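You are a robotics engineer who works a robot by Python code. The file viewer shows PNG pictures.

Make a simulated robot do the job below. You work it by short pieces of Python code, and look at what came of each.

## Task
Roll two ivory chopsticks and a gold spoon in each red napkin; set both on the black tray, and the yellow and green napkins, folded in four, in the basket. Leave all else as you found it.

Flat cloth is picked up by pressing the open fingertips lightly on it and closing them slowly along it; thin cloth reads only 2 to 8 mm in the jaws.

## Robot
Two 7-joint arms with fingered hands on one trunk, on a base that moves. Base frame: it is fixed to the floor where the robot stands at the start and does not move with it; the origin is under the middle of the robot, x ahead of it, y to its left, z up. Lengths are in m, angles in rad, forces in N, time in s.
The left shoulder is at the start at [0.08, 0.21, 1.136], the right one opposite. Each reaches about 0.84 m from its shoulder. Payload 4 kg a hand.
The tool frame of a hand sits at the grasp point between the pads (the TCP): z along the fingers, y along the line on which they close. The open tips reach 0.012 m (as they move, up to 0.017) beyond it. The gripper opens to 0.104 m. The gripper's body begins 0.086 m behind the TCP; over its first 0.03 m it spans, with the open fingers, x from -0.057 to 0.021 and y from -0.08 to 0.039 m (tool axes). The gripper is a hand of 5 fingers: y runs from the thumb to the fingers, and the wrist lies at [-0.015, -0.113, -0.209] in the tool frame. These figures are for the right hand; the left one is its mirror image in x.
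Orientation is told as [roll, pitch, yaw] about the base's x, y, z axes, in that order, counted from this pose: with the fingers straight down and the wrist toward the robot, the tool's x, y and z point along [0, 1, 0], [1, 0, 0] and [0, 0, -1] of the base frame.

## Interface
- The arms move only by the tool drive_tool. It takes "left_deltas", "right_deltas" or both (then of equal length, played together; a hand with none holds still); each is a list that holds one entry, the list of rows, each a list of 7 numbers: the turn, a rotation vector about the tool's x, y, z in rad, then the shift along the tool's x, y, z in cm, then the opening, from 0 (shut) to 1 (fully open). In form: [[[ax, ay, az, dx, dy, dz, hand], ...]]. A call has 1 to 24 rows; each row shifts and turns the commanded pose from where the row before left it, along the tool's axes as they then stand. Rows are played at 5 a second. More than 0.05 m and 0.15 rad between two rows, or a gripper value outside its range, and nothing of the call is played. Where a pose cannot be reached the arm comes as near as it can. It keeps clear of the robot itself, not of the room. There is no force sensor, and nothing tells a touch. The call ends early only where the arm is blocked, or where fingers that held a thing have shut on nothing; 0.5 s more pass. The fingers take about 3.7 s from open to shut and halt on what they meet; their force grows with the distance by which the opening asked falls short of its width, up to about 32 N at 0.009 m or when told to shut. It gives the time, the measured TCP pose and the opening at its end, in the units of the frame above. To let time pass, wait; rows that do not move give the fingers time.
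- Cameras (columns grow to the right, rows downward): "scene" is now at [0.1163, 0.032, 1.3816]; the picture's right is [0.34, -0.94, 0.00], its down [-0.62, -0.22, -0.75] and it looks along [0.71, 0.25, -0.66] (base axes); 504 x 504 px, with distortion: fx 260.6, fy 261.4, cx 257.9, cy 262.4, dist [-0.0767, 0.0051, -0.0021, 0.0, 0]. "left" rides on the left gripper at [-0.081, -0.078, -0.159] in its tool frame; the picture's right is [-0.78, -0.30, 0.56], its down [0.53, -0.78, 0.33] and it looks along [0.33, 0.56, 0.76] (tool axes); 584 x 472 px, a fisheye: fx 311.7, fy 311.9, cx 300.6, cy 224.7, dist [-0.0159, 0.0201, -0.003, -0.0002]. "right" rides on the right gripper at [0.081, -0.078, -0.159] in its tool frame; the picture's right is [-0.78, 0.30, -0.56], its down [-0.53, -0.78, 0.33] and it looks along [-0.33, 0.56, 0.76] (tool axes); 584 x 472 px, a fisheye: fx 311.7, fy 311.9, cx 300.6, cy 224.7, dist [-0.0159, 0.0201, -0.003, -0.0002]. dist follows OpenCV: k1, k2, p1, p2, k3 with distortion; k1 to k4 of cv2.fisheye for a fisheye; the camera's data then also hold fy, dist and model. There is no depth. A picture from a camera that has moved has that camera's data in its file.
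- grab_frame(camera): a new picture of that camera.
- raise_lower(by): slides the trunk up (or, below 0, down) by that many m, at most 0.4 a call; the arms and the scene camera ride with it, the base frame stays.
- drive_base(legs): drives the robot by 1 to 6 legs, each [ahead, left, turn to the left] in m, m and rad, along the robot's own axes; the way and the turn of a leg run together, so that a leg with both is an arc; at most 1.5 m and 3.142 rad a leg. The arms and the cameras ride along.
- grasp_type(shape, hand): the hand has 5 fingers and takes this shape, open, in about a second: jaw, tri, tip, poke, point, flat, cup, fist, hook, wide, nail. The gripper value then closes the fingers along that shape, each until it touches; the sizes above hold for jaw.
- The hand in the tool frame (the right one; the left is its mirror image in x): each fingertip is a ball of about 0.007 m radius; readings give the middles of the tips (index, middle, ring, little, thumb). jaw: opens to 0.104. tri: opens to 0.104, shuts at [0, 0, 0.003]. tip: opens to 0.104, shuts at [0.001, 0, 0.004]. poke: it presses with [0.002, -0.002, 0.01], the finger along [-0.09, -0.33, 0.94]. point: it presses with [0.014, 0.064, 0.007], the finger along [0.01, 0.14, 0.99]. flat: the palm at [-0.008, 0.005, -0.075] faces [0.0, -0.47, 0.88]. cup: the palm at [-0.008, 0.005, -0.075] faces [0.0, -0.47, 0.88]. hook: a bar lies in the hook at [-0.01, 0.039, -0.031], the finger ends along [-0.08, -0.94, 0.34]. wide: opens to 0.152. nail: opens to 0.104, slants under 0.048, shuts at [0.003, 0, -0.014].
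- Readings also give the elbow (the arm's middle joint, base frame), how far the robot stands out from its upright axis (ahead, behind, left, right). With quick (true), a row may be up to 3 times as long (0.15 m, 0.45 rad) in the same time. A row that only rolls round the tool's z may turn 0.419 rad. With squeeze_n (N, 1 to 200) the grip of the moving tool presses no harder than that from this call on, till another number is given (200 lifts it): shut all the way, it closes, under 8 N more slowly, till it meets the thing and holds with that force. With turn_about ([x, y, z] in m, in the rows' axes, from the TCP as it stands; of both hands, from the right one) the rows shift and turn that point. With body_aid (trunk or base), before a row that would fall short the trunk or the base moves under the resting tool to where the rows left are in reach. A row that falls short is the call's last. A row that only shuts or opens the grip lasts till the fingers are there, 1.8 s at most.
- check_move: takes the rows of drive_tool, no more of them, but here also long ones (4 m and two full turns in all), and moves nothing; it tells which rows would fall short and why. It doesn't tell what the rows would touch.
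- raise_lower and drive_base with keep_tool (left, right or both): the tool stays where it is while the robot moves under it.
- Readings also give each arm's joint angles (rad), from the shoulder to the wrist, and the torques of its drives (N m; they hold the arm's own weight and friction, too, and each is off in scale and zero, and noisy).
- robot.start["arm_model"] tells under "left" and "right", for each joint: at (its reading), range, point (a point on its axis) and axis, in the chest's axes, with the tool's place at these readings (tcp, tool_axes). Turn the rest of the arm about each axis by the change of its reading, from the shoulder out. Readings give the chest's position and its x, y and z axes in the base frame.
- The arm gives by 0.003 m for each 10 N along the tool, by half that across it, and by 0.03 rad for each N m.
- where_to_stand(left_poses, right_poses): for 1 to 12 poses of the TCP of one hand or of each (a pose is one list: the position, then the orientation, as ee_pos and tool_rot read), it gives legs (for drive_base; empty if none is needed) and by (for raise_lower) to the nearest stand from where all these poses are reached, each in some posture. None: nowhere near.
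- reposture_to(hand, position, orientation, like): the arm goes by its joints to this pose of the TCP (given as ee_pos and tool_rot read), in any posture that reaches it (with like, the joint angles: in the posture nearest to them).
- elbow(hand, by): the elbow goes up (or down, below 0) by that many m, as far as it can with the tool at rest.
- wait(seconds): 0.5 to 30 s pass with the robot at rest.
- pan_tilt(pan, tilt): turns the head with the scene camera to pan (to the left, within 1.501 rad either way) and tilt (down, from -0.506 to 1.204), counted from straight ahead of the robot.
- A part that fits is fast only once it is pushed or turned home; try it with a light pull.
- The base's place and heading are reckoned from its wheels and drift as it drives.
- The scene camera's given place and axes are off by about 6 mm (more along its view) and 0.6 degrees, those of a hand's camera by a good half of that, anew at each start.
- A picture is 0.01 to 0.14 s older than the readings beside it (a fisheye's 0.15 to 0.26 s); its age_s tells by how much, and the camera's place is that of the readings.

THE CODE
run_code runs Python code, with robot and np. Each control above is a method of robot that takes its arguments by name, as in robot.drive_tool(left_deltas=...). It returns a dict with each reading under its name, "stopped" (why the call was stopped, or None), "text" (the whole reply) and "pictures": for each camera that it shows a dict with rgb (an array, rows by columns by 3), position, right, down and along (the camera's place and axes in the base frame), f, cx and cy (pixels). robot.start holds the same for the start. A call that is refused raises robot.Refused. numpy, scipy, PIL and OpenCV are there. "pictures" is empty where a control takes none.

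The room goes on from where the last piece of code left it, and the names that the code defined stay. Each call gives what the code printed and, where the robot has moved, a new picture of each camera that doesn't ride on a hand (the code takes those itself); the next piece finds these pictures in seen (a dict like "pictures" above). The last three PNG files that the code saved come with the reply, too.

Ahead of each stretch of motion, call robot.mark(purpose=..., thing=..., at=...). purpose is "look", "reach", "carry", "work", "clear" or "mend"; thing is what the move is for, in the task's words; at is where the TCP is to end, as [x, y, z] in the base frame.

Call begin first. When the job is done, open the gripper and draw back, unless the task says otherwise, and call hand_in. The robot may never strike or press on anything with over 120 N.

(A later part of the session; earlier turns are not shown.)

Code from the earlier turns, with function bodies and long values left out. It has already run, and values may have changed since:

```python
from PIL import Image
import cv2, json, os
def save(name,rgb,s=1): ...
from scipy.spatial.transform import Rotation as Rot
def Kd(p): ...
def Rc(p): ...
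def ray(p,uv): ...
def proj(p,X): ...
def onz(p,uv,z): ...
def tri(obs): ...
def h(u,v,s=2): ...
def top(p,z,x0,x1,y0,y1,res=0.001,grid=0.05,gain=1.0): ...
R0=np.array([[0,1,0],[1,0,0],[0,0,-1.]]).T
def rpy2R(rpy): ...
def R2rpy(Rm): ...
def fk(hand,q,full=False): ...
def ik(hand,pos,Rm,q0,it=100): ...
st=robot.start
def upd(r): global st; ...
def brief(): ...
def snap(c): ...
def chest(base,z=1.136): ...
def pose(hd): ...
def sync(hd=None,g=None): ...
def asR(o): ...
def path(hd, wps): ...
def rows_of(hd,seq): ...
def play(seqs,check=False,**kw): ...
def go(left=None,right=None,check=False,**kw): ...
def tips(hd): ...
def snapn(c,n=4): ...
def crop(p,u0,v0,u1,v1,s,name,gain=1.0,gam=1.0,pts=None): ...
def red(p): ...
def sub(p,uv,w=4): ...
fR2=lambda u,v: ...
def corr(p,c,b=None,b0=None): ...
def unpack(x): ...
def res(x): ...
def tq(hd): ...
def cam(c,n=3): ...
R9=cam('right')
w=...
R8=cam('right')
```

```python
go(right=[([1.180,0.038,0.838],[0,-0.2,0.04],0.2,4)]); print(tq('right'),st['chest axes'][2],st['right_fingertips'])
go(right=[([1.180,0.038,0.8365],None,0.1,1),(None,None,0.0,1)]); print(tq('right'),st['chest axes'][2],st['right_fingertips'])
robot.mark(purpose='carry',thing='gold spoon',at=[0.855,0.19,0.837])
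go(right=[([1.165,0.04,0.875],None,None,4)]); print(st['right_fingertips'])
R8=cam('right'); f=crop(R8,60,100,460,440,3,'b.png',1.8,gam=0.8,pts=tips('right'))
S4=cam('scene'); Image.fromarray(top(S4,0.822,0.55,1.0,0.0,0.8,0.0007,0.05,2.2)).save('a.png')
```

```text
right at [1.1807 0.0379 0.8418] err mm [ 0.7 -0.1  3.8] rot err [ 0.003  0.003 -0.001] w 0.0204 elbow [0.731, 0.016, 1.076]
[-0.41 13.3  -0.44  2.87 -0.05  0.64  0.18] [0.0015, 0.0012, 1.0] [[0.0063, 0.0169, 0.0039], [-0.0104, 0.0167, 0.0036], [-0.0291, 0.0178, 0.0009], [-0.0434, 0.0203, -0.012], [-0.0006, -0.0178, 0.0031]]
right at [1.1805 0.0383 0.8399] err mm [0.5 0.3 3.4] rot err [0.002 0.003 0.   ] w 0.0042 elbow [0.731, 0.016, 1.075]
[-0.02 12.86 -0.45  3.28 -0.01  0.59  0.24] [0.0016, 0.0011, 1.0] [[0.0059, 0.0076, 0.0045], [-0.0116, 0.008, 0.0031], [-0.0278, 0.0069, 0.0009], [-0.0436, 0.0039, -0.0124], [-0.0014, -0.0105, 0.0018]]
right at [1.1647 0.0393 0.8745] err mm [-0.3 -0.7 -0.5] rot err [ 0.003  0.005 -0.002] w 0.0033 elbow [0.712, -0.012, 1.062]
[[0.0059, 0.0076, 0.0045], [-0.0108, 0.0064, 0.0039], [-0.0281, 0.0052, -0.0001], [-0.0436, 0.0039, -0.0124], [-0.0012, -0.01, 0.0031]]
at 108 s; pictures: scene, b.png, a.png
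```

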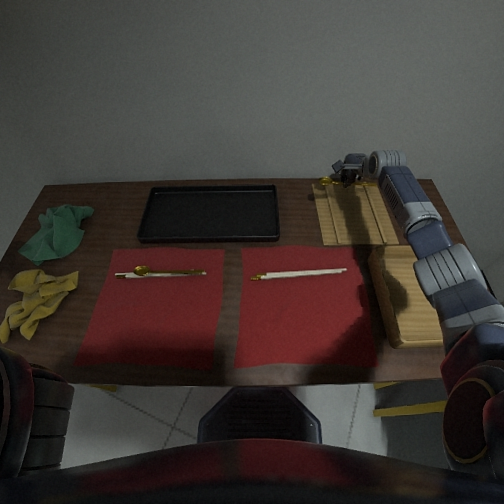

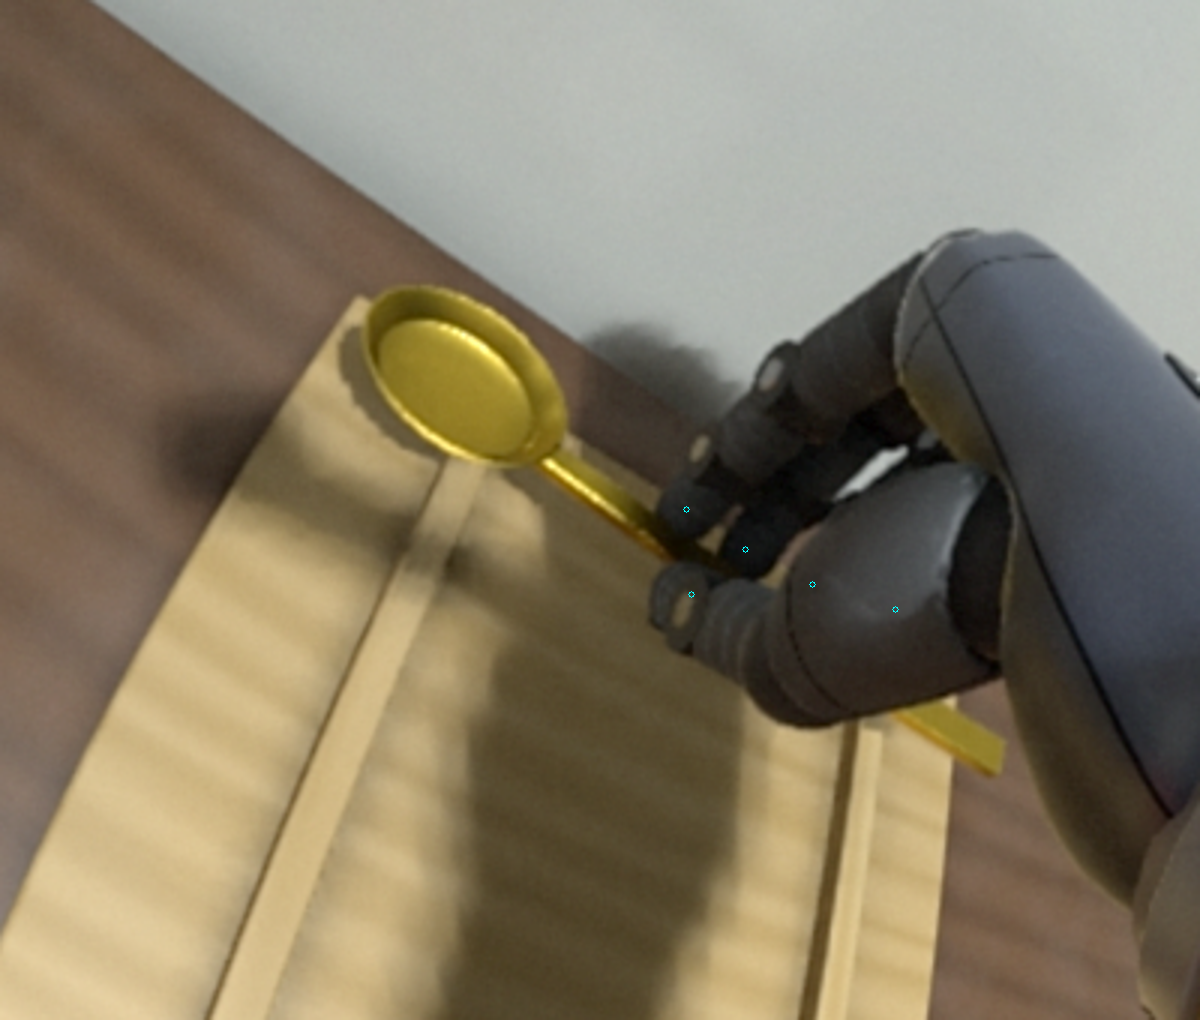

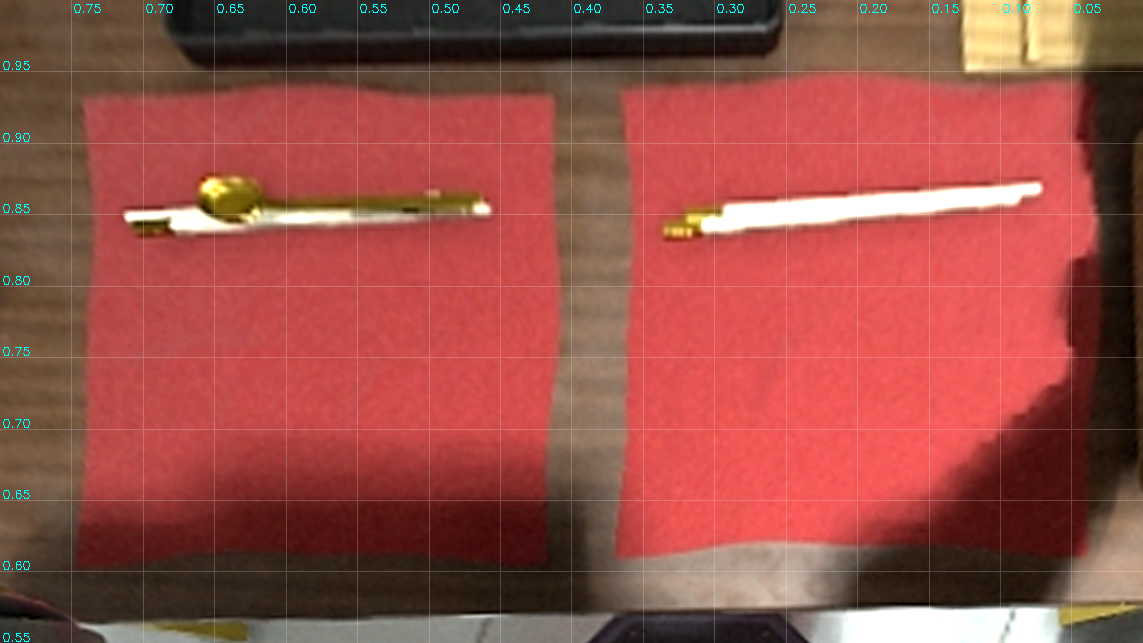

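```python
go(right=[([0.92,0.17,0.868],[0,-0.12,0.08],None,10),([0.854,0.195,0.853],[0,-0.1,0.09],None,4),([0.854,0.195,0.8385],None,None,3)]); print(tq('right'),st['chest axes'][2],st['right_fingertips'])
R8=cam('right'); f=crop(R8,60,100,460,440,3,'b.png',1.8,gam=0.8,pts=tips('right'))
Image.fromarray(top(R8,0.829,0.7,1.0,0.0,0.4,0.0004,0.05,1.8)).save('a.png')
```

```text
right at [0.8535 0.1949 0.8403] err mm [-0.5 -0.1  1.8] rot err [-0.001  0.006  0.002] w 0.0039 elbow [0.452, 0.109, 0.917]
[-0.08  0.   -1.15  5.44 -0.25  1.18  0.21] [0.0014, 0.0013, 1.0] [[0.0047, 0.0076, 0.0035], [-0.0102, 0.0069, 0.0036], [-0.0281, 0.0052, -0.0001], [-0.0436, 0.0039, -0.0124], [-0.0012, -0.01, 0.0031]]
at 112 s; pictures: scene, b.png, a.png
```

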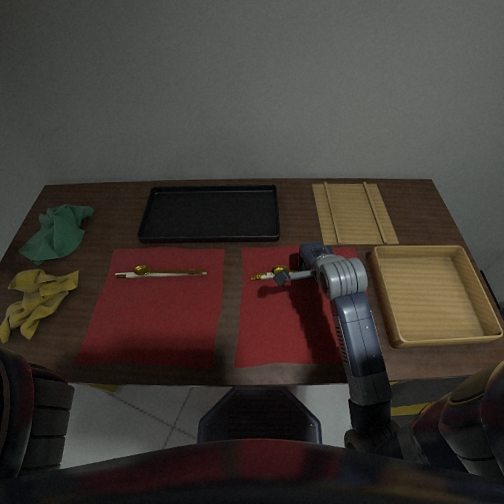

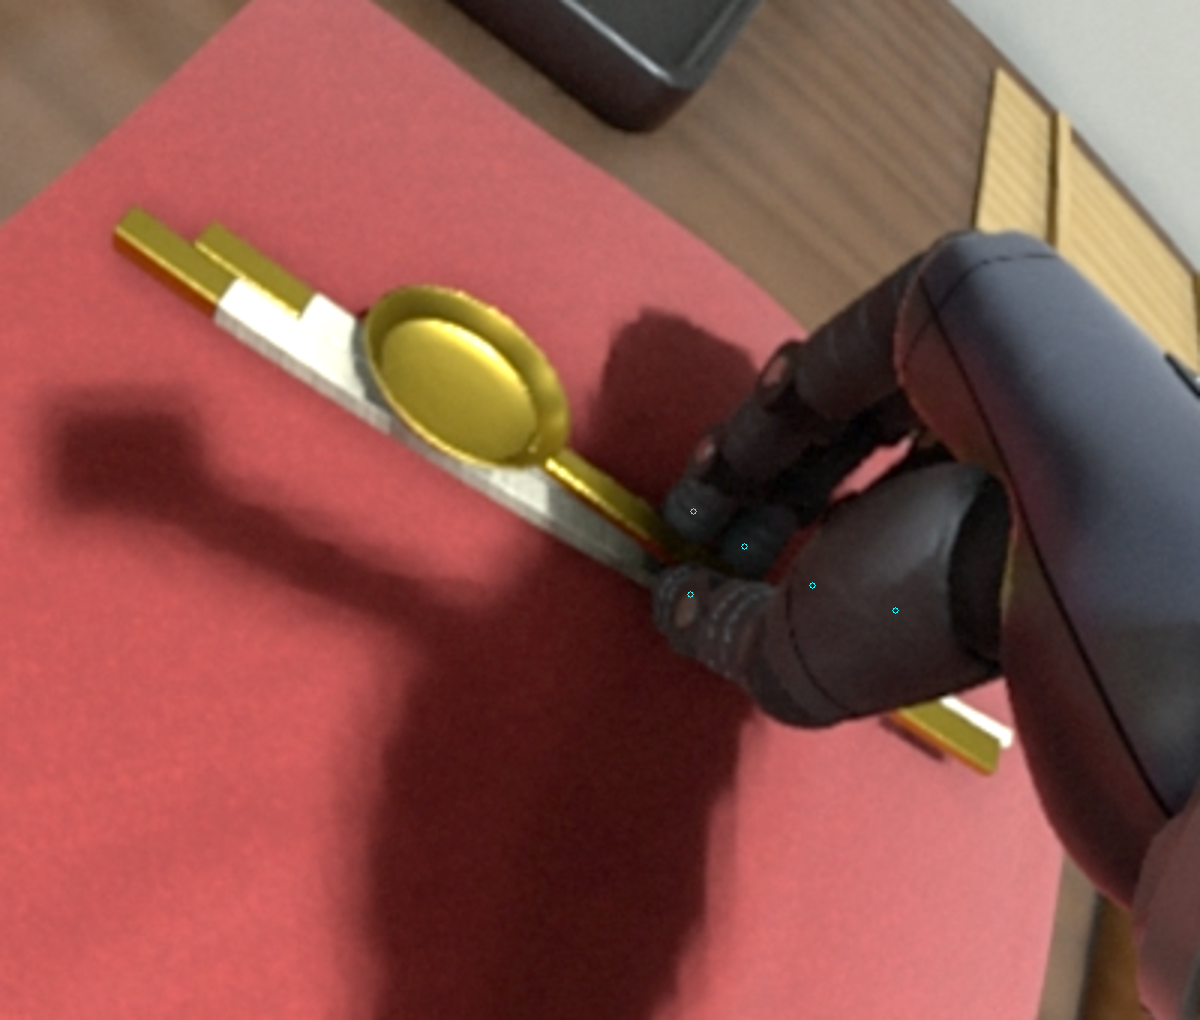

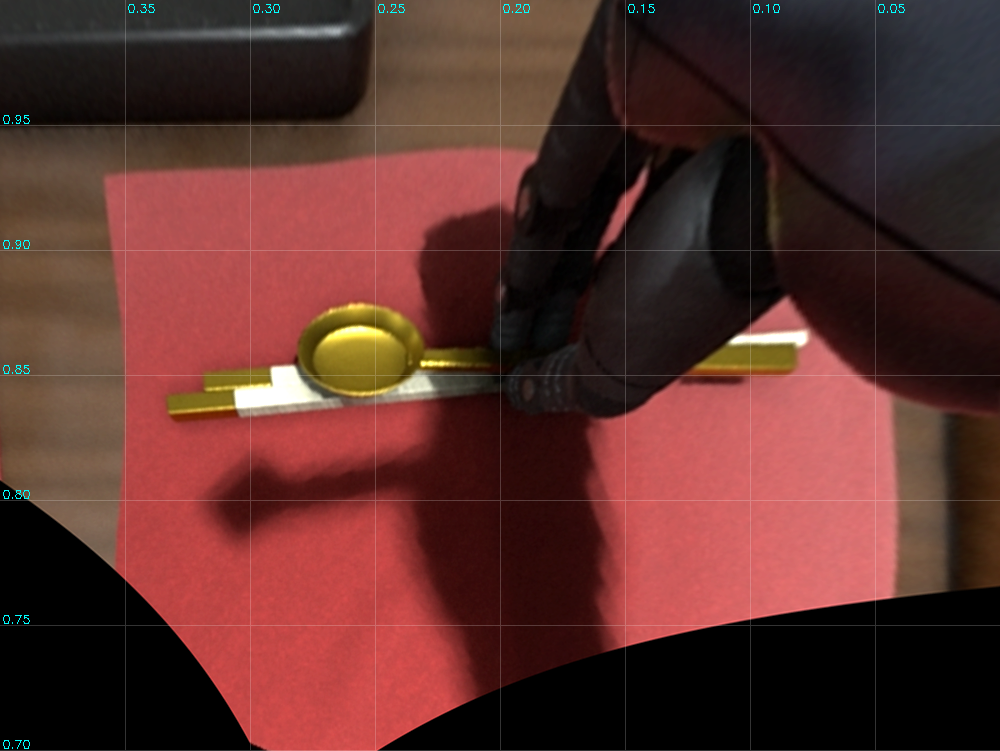

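```python
go(right=[([0.852,0.195,0.8365],[0,-0.1,0.17],None,2)]); print(tq('right'),st['chest axes'][2])
robot.mark(purpose='clear',thing='gold spoon',at=[0.88,0.12,0.90])
go(right=[(None,None,0.24,1)])
go(right=[([0.856,0.19,0.875],None,0.3,3),([0.90,0.11,0.90],[0,0,0.02],0.36,5)])
R8=cam('right'); f=crop(R8,60,100,460,440,3,'b.png',1.8,gam=0.7,pts=tips('right'))
Image.fromarray(top(R8,0.825,0.7,1.0,0.0,0.4,0.0004,0.05,1.8)).save('a.png')
print(st['right_fingertips']); brief()
```

```text
right at [0.8518 0.1947 0.8378] err mm [-0.2 -0.3  1.3] rot err [ 0.004  0.003 -0.002] w 0.0039 elbow [0.447, 0.12, 0.918]
[-0.46  0.82 -1.47  5.84  0.06  1.14  0.21] [0.0015, 0.0013, 1.0]
right at [0.8517 0.1951 0.8381] err mm [-0.3  0.1  1.6] rot err [ 0.004  0.002 -0.001] w 0.0237 elbow [0.447, 0.12, 0.918]
right at [0.9001 0.11   0.9018] err mm [0.1 0.  1.8] rot err [-0.     0.002  0.004] w 0.036 elbow [0.556, -0.016, 0.95]
[[0.0066, 0.0252, 0.0039], [-0.011, 0.025, 0.0049], [-0.0279, 0.0261, -0.0001], [-0.0437, 0.0273, -0.0123], [-0.0008, -0.0263, 0.003]]
left [0.7791, 0.8598, 1.0807] [0.0, 0.004, 0.302] w 0.1038 q [1.672, 1.225, -0.906, 1.651, 1.176, -1.578, 0.026] elb [0.4339, 0.795, 1.104]
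right [0.9001, 0.11, 0.9018] [0.0, 0.002, 0.024] w 0.036 q [0.866, 0.51, -1.059, 1.871, 0.284, -1.47, 0.328] elb [0.556, -0.016, 0.95]
base [0.4021, 0.3071, 0.0] chest [0.4011, 0.3108, 1.217] t 115.7
at 116 s; pictures: scene, b.png, a.png
```

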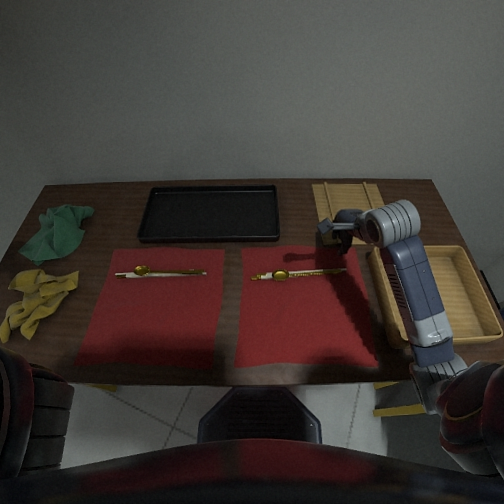

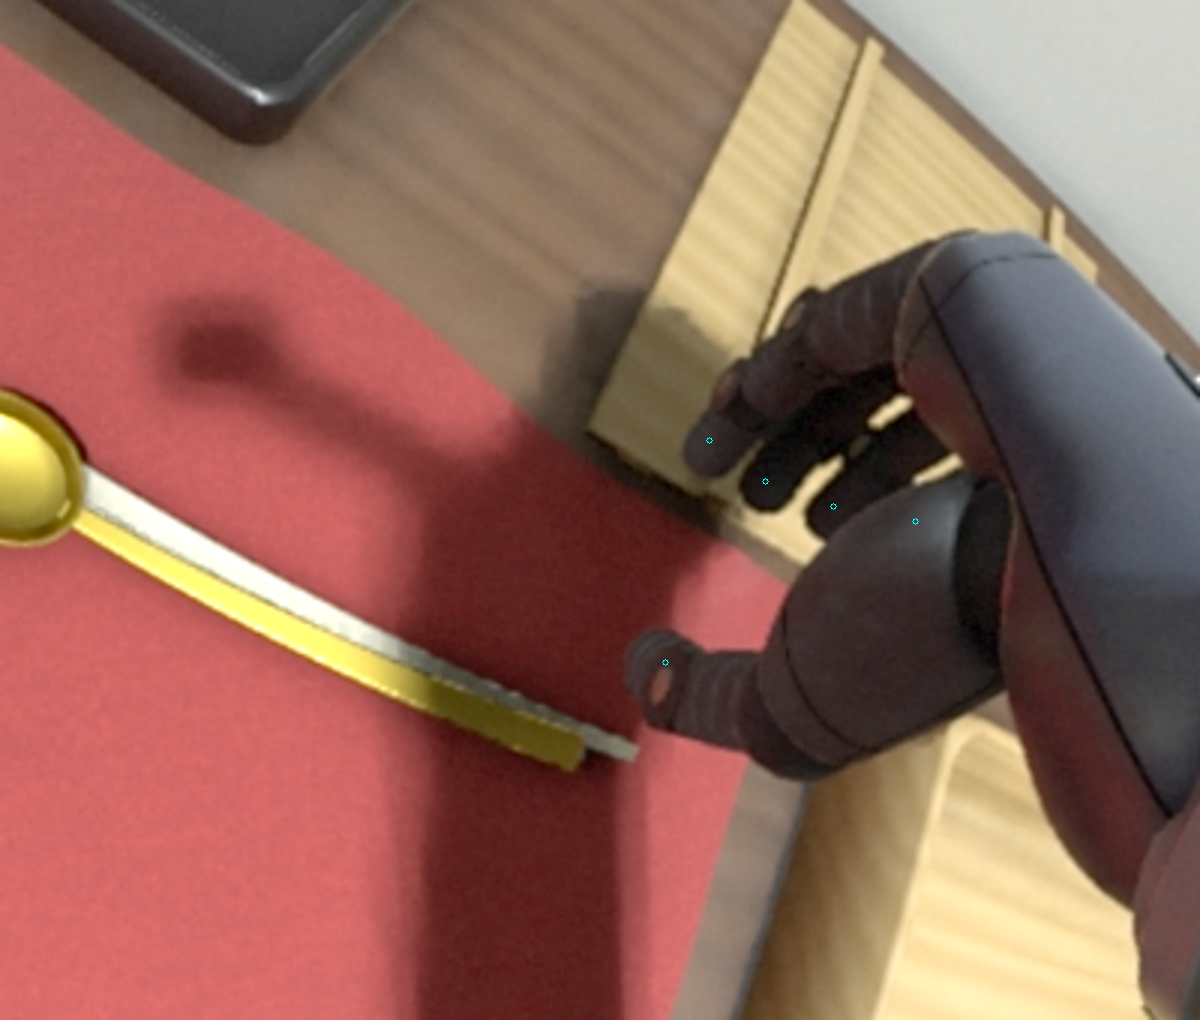

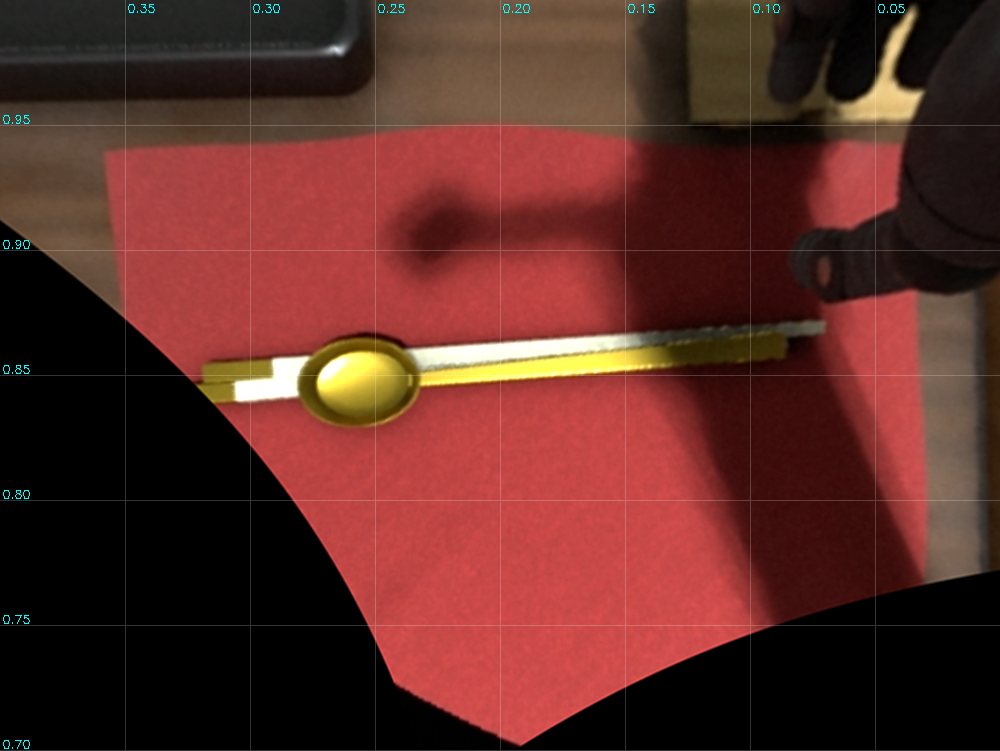

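```python
p,Rm=pose('right')
def intool(camr,uv,xt,hd='right'):
    p,Rm=pose(hd); o=Rm.T@(camr['position']-p); v=Rm.T@ray(camr,uv)[0]; return o+v*(xt-o[0])/v[0]
for nm,uv,xt in [('idx DIP',f(728,387),0.0066+0.007),('idx PIP',f(795,313),0.0066+0.009),('idx MCP',f(905,300),0.018),('thumb IP',f(660,688),0.008),('thumb MCP',f(770,720),0.012),('thumb base',f(985,570),0.015)]:
    print(nm,intool(R8,uv,xt))
# side view of the hand in the tool plane x=0.008
ys=np.arange(-0.1,0.1,0.0003); zs=np.arange(-0.12,0.03,0.0003); Y,Z=np.meshgrid(ys,zs)
uv=proj(R8,p+np.c_[np.full(Y.size,0.006),Y.ravel(),Z.ravel()]@Rm.T).astype(np.float32)
im=cv2.remap((255*np.clip(R8['rgb']*1.8/255,0,1)**0.7).astype(np.uint8),uv[:,0].reshape(Y.shape),uv[:,1].reshape(Y.shape),cv2.INTER_CUBIC)
for v in np.arange(-0.1,0.1,0.02):
    c=int((v+0.1)/0.0003); cv2.line(im,(c,0),(c,499),(0,255,255),1)
for v in np.arange(-0.12,0.03,0.02):
    c=int((v+0.12)/0.0003); cv2.line(im,(0,c),(666,c),(0,255,255),1)
Image.fromarray(im).save('a.png')
def ikel(hd,pos,Rm,ch,q0):
    return ik(hd,np.array(pos)-ch,Rm,q0)
def oriR(hd,pitch,lean=0.12,yaw=0.0):
    s=1 if hd=='right' else -1   # wrist leans outward
    return Rot.from_euler('z',yaw).as_matrix()@Rot.from_euler('y',pitch).as_matrix()@Rot.from_euler('x',s*lean).as_matrix()@R0
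print(oriR('right',0)@np.array([-0.015,-0.113,-0.209]))
for b,zc in [((0.34,0.205),1.277),((0.36,0.205),1.30)]:
    ch=np.r_[b,zc]
    for pos,pit in [((0.92,0.11,0.832),0),((0.85,0.11,0.835),0.8),((0.82,0.11,0.835),-0.7),((0.75,0.11,0.835),-0.7)]:
        q,e,el=ikel('right',pos,oriR('right',pit),ch,[0.9,0.8,-1.0,1.4,0.4,-1.3,0.3]); print(b,pos,pit,np.round(q,2),round(e,4),el+ch)
```

```text
idx DIP [ 0.0136  0.0297 -0.011 ]
idx PIP [ 0.0156  0.0379 -0.0334]
idx MCP [ 0.018   0.0184 -0.0726]
thumb IP [ 0.008  -0.0375 -0.0163]
thumb MCP [ 0.012  -0.0473 -0.0586]
thumb base [ 0.015  -0.0331 -0.0961]
[-0.113  -0.0399  0.2057]
(0.34, 0.205) (0.92, 0.11, 0.832) 0 [ 0.46  0.6  -1.1   1.25  0.24 -0.96  0.68] 0.0 [ 0.5555 -0.095   1.0248]
(0.34, 0.205) (0.85, 0.11, 0.835) 0.8 [ 0.14  0.93 -0.89  0.69  0.82 -1.53  0.45] 0.0 [ 0.6461 -0.0538  1.0872]
(0.34, 0.205) (0.82, 0.11, 0.835) -0.7 [ 0.45 -0.32 -0.55  1.51  0.2   0.12 -0.27] 0.0002 [0.3127 0.0327 0.9979]
(0.34, 0.205) (0.75, 0.11, 0.835) -0.7 [ 0.1  -0.51 -0.32  1.63  0.49  0.24 -0.51] 0.0001 [0.2563 0.0038 1.0234]
(0.36, 0.205) (0.92, 0.11, 0.832) 0 [ 0.51  0.52 -1.14  1.27  0.18 -0.92  0.68] 0.0001 [ 0.5533 -0.0921  1.0358]
(0.36, 0.205) (0.85, 0.11, 0.835) 0.8 [ 0.18  0.85 -0.92  0.76  0.8  -1.51  0.47] 0.0002 [ 0.6496 -0.0602  1.0936]
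(0.36, 0.205) (0.82, 0.11, 0.835) -0.7 [ 0.29 -0.34 -0.44  1.46  0.28  0.22 -0.32] 0.0002 [0.3229 0.0196 1.0232]
(0.36, 0.205) (0.75, 0.11, 0.835) -0.7 [-0.02 -0.52 -0.27  1.56  0.54  0.36 -0.51] 0.0001 [ 0.2727 -0.0152  1.0486]
at 116 s; pictures: a.png
```

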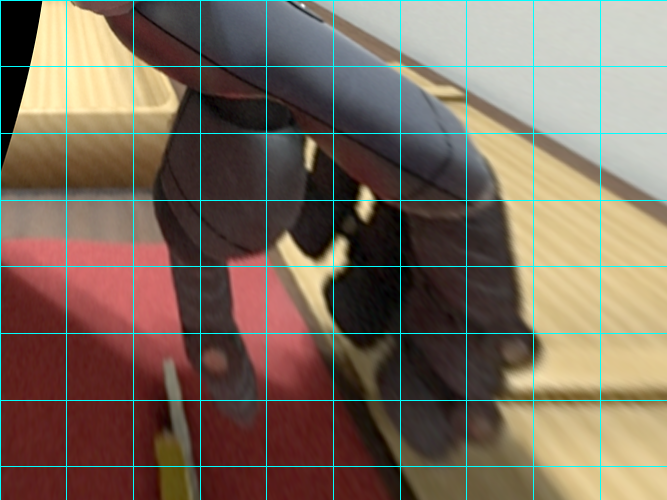

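```python
robot.mark(purpose='reach',thing='red napkin',at=[0.91,0.11,0.835])
upd(robot.drive_base(legs=[[-0.055,-0.10,0]],keep_tool='right'))
upd(robot.raise_lower(by=0.05,keep_tool='right'))
sync(); brief()
LEAN=0.10
Lw=[([0.85,0.45,0.98],oriR('left',0,0.05,0.1),0.5,10),([0.907,0.295,0.87],oriR('left',0,LEAN,0.0),0.36,8)]
Rw=[(None,None,None,10),([0.912,0.105,0.87],oriR('right',0,LEAN,0.0),0.36,8)]
go(left=Lw,right=Rw,check=True)
go(left=Lw,right=Rw); brief()
def views(z=0.822,x0=0.6,x1=1.0,y0=0.0,y1=0.4,res=0.0005,cs=('left','right','scene'),name='a.png',gain=None):
    ims=[]
    for c in cs:
        p=cam(c); V[c]=p; ims.append(top(p,z,x0,x1,y0,y1,res,0.05,{'left':1.6,'right':1.7,'scene':2.2}[c]))
    Image.fromarray(np.hstack(ims)).save(name)
V={}
views(x0=0.7,cs=('left','right'))
save('b.png',np.clip(np.hstack([V['left']['rgb'],V['right']['rgb']])*1.6,0,255).astype(np.uint8),1.5)
```

```text
left [0.7246, 0.7611, 1.1298] [0.0, 0.005, 0.304] w 0.1038 q [1.672, 1.225, -0.906, 1.651, 1.176, -1.58, 0.024] elb [0.38, 0.695, 1.153]
right [0.8998, 0.1102, 0.9003] [-0.002, 0.002, 0.024] w 0.036 q [0.473, 0.616, -1.056, 1.541, 0.171, -1.304, 0.628] elb [0.565, -0.09, 1.016]
base [0.3456, 0.2112, 0.008] chest [0.347, 0.2114, 1.2665] t 120.2
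every row is in reach
left fingertips at the last pose, as now bent (base frame): [[0.964, 0.288, 0.868], [0.965, 0.305, 0.865], [0.966, 0.322, 0.868], [0.963, 0.339, 0.885], [0.847, 0.294, 0.868]]
right fingertips at the last pose, as now bent (base frame): [[0.937, 0.111, 0.868], [0.938, 0.094, 0.866], [0.938, 0.077, 0.869], [0.94, 0.061, 0.879], [0.886, 0.105, 0.868]]
left at [0.9063 0.2936 0.8708] err mm [-0.7 -1.4  0.8] rot err [ 0.001  0.002 -0.002] w 0.0369 elbow [0.587, 0.549, 1.049]
right at [0.9121 0.1044 0.8707] err mm [ 0.1 -0.6  0.7] rot err [ 0.    -0.     0.005] w 0.036 elbow [0.549, -0.089, 1.007]
left [0.9063, 0.2936, 0.8708] [-0.099, 0.002, -0.002] w 0.0369 q [0.571, 0.775, -1.377, 1.456, 0.339, -1.112, 0.899] elb [0.587, 0.549, 1.049]
right [0.9121, 0.1044, 0.8707] [0.1, 0.0, 0.005] w 0.036 q [0.513, 0.565, -1.028, 1.457, 0.222, -1.148, 0.597] elb [0.549, -0.089, 1.007]
base [0.3456, 0.2112, 0.008] chest [0.3481, 0.21, 1.266] t 124.2
at 124 s; pictures: scene, a.png, b.png
```

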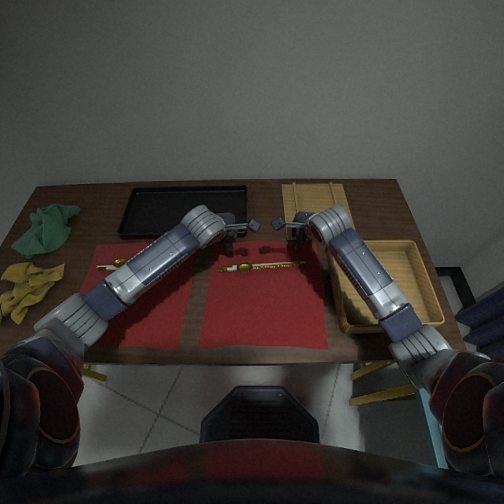

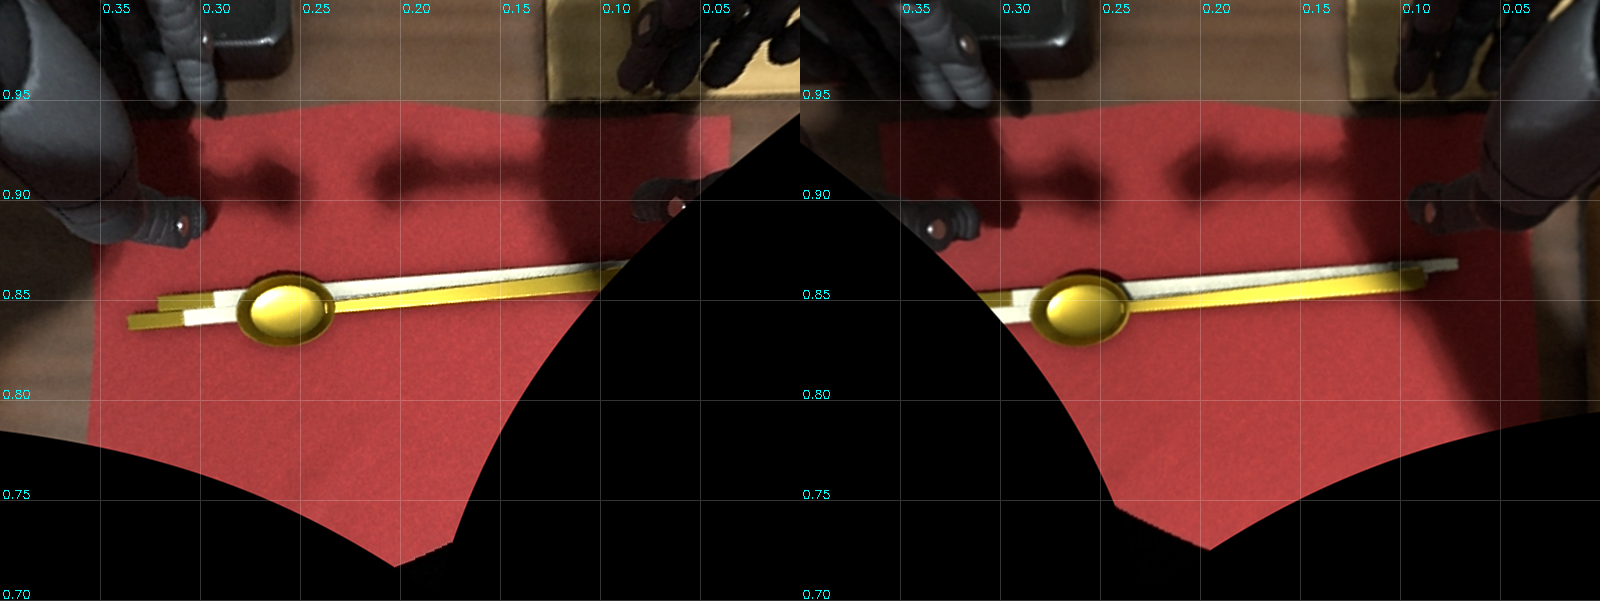

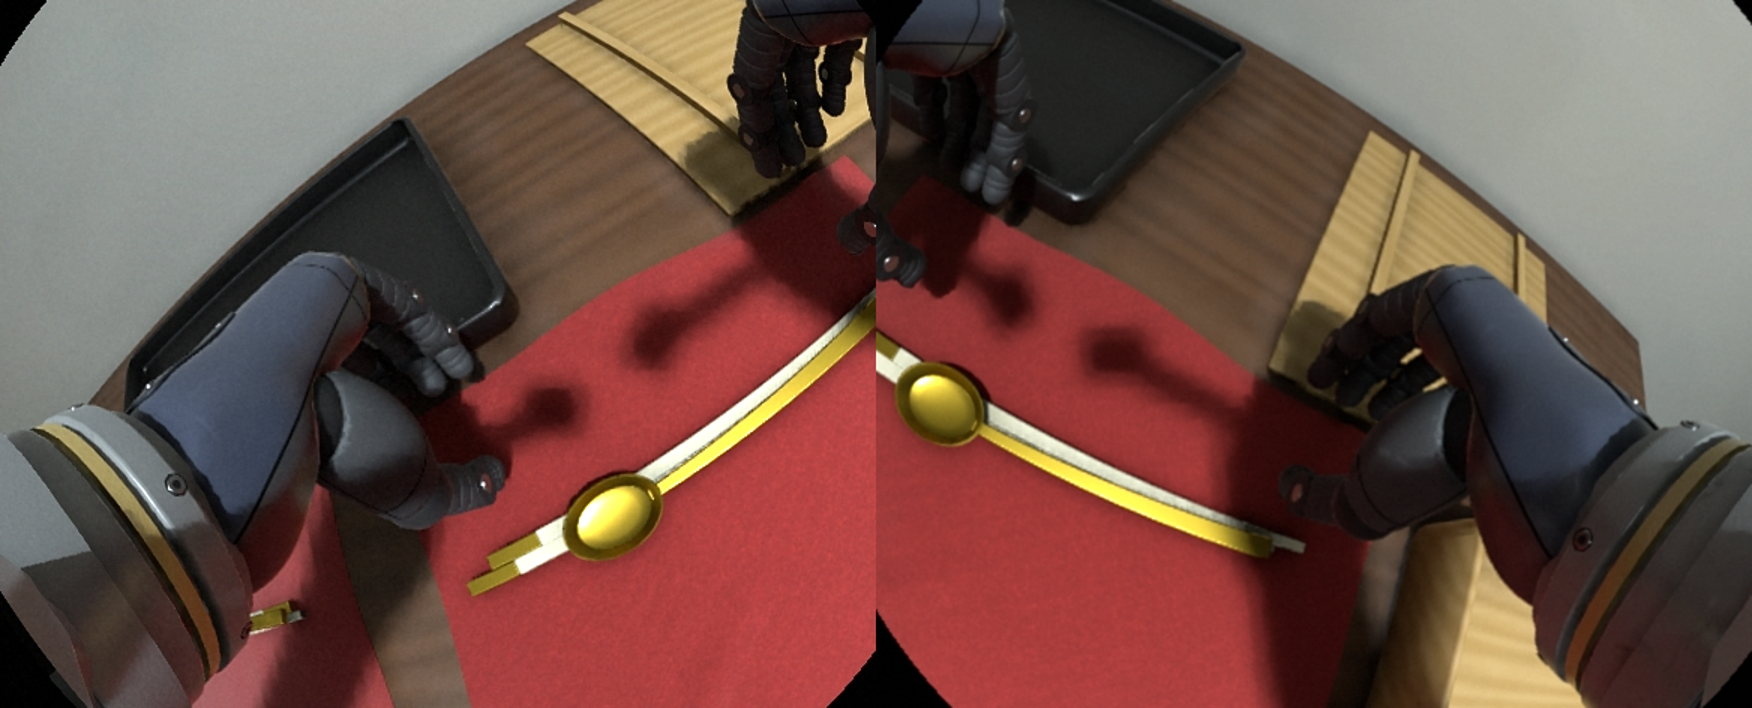

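```python
def both(fn,**kw): return go(left=fn('left'),right=fn('right'),**kw)
def info():
    for hd in ['left','right']: print(hd,'tq',tq(hd),'tips',np.round(np.array(st[hd+'_fingertips'])[[0,1,2,4],1:]*1000,1).tolist())
    print('tilt',st['chest axes'][2],'t',st['clock'])
def pics(name='b.png',box=(140,60,500,420),s=2.4,gain=1.7,gam=0.85,pts=None):
    ims=[]
    for c in ['left','right']:
        p=cam(c); V[c]=p; u0,v0,u1,v1=box
        if c=='right': u0,u1=601-u1,601-u0
        else: u0,u1=u0+40,u1+40
        if c=='right': u0,u1=max(0,u0-40),u1-40
        crop(p,u0,v0,min(u1,584),v1,s,'/tmp/t.png',gain,gam,pts); ims.append(np.array(Image.open('/tmp/t.png')))
    Image.fromarray(np.hstack(ims)).save(name)
YY={'left':0.295,'right':0.105}; XX={'left':0.910,'right':0.911}
both(lambda k:[([XX[k],YY[k],0.845],oriR(k,-0.03,LEAN),None,3),([XX[k],YY[k],0.8285],None,None,4)]); info()
pics('a.png')
robot.mark(purpose='work',thing='red napkin',at=[0.81,0.105,0.84])
EASE=False
both(lambda k:[([XX[k]-0.017,YY[k],0.8285],None,0.0,6)],squeeze_n=20); info()
EASE=True
pics('b.png')
```

```text
left at [0.9091 0.2936 0.8332] err mm [-0.9 -1.4  4.7] rot err [ 0.001 -0.     0.   ] w 0.0381 elbow [0.577, 0.543, 1.039]
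right at [0.911  0.1047 0.8327] err mm [ 0.  -0.3  4.2] rot err [ 0.001 -0.001  0.003] w 0.0369 elbow [0.532, -0.081, 0.998]
left tq [-0.47  9.34  2.98  1.9  -0.14  0.12  0.02] tips [[26.1, 3.6], [25.3, 3.5], [26.8, -0.1], [-27.1, 2.5]]
right tq [-0.38  6.58  0.32  2.82 -0.24  0.3   0.19] tips [[25.2, 3.9], [24.5, 3.8], [26.1, -0.1], [-26.3, 3.0]]
tilt [0.0006, 0.0, 1.0] t 126.1
left at [0.893  0.2939 0.831 ] err mm [ 0.  -1.1  2.5] rot err [ 0.004 -0.005 -0.002] w 0.0078 elbow [0.561, 0.545, 1.03]
right at [0.8946 0.1049 0.8307] err mm [ 0.6 -0.1  2.2] rot err [ 0.001 -0.001  0.002] w 0.0063 elbow [0.513, -0.077, 0.99]
left tq [-0.44  8.82  3.22  2.8   0.15 -0.04  0.1 ] tips [[10.4, 2.6], [5.8, 2.5], [7.1, 0.0], [2.9, -1.9]]
right tq [ 0.1   6.25  0.31  3.77 -0.28  0.33  0.19] tips [[8.4, 2.9], [6.8, 1.8], [5.1, 0.3], [3.4, -3.0]]
tilt [0.0018, 0.0002, 1.0] t 127.8
at 130 s; pictures: scene, a.png, t.png, b.png
```

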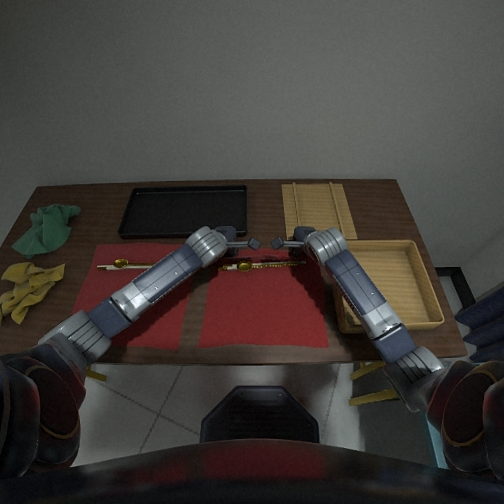

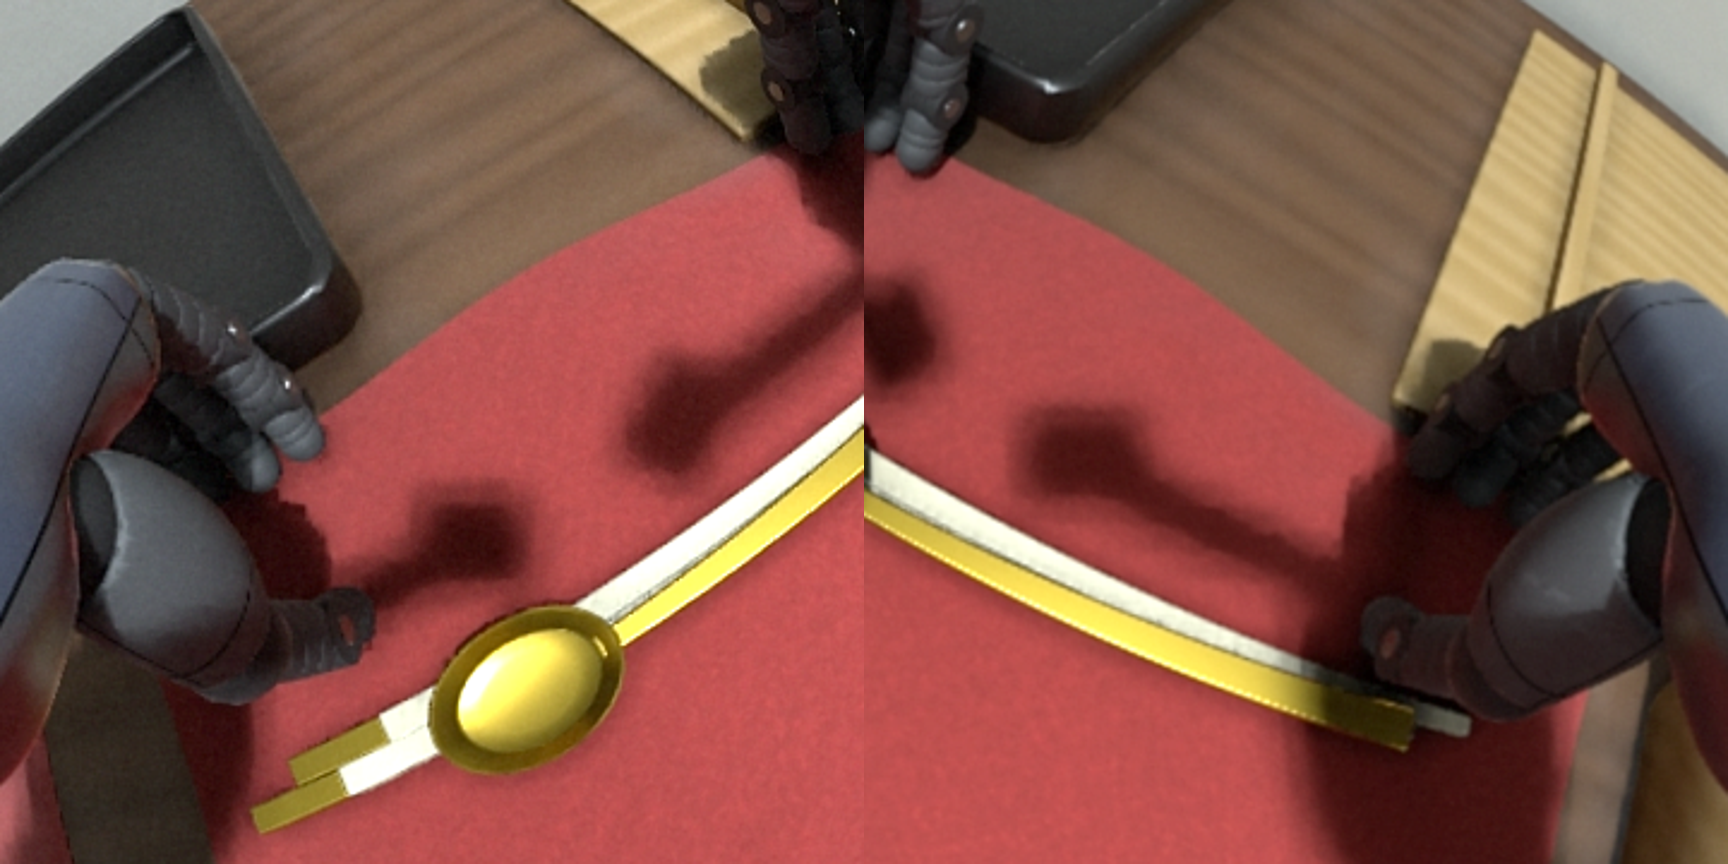

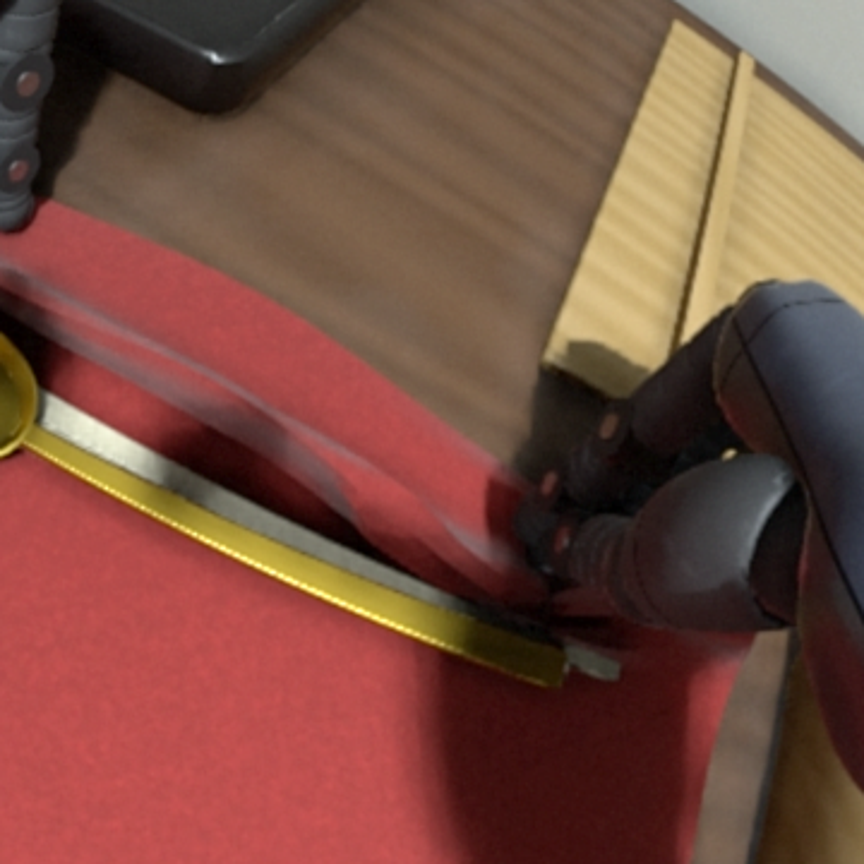

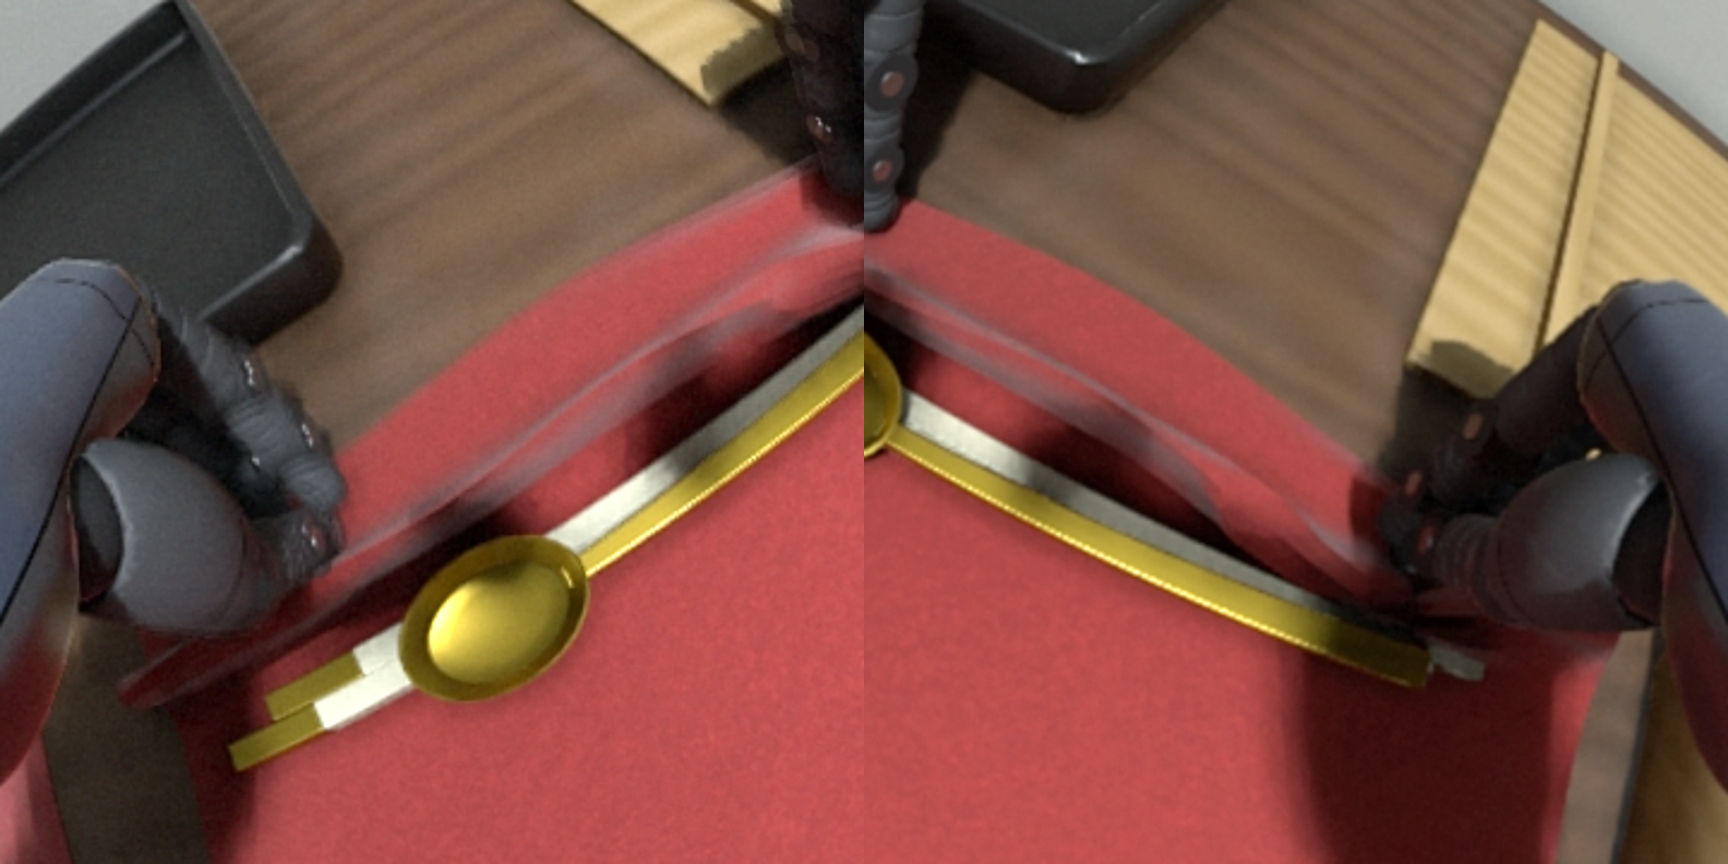

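```python
def cropa(p,u0,v0,u1,v1,s,gain=1.0,gam=1.0,pts=None):
    a=255*np.clip(p['rgb'][v0:v1,u0:u1].astype(float)*gain/255,0,1)**gam
    im=np.array(Image.fromarray(a.astype(np.uint8)).resize((int((u1-u0)*s),int((v1-v0)*s)),Image.BICUBIC))
    if pts is not None:
        for uv in proj(p,pts): cv2.circle(im,(int(round((uv[0]-u0+.5)*s-.5)),int(round((uv[1]-v0+.5)*s-.5))),3,(0,255,255),1)
    return im
def pics(name='b.png',box=(150,40,584,440),s=2.1,gain=1.7,gam=0.85,pts=None,fresh=True):
    ims=[]
    for c in ['left','right']:
        if fresh: V[c]=cam(c)
        u0,v0,u1,v1=box
        if c=='right': u0,u1=max(0,601-u1-17),601-u0-17
        ims.append(cropa(V[c],u0,v0,u1,v1,s,gain,gam,pts))
    Image.fromarray(np.hstack(ims)).save(name)
upd(robot.wait(seconds=0.5)); info()
pics('a.png')
pics('b.png',box=(200,180,400,380),s=4.4,gain=2.2,gam=0.7,pts=np.r_[tips('left'),tips('right')],fresh=False)
```

```text
left tq [-0.26  7.36  2.05  2.46  0.29 -0.26  0.09] tips [[2.5, 4.3], [-1.8, 2.5], [0.2, -0.2], [0.0, 2.3]]
right tq [-0.21  4.7  -0.33  3.14  0.    0.    0.21] tips [[3.6, 4.0], [2.1, 3.6], [0.2, -0.3], [0.5, 3.6]]
tilt [0.0016, 0.0, 1.0] t 132.7
at 135 s; pictures: scene, a.png, b.png
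```

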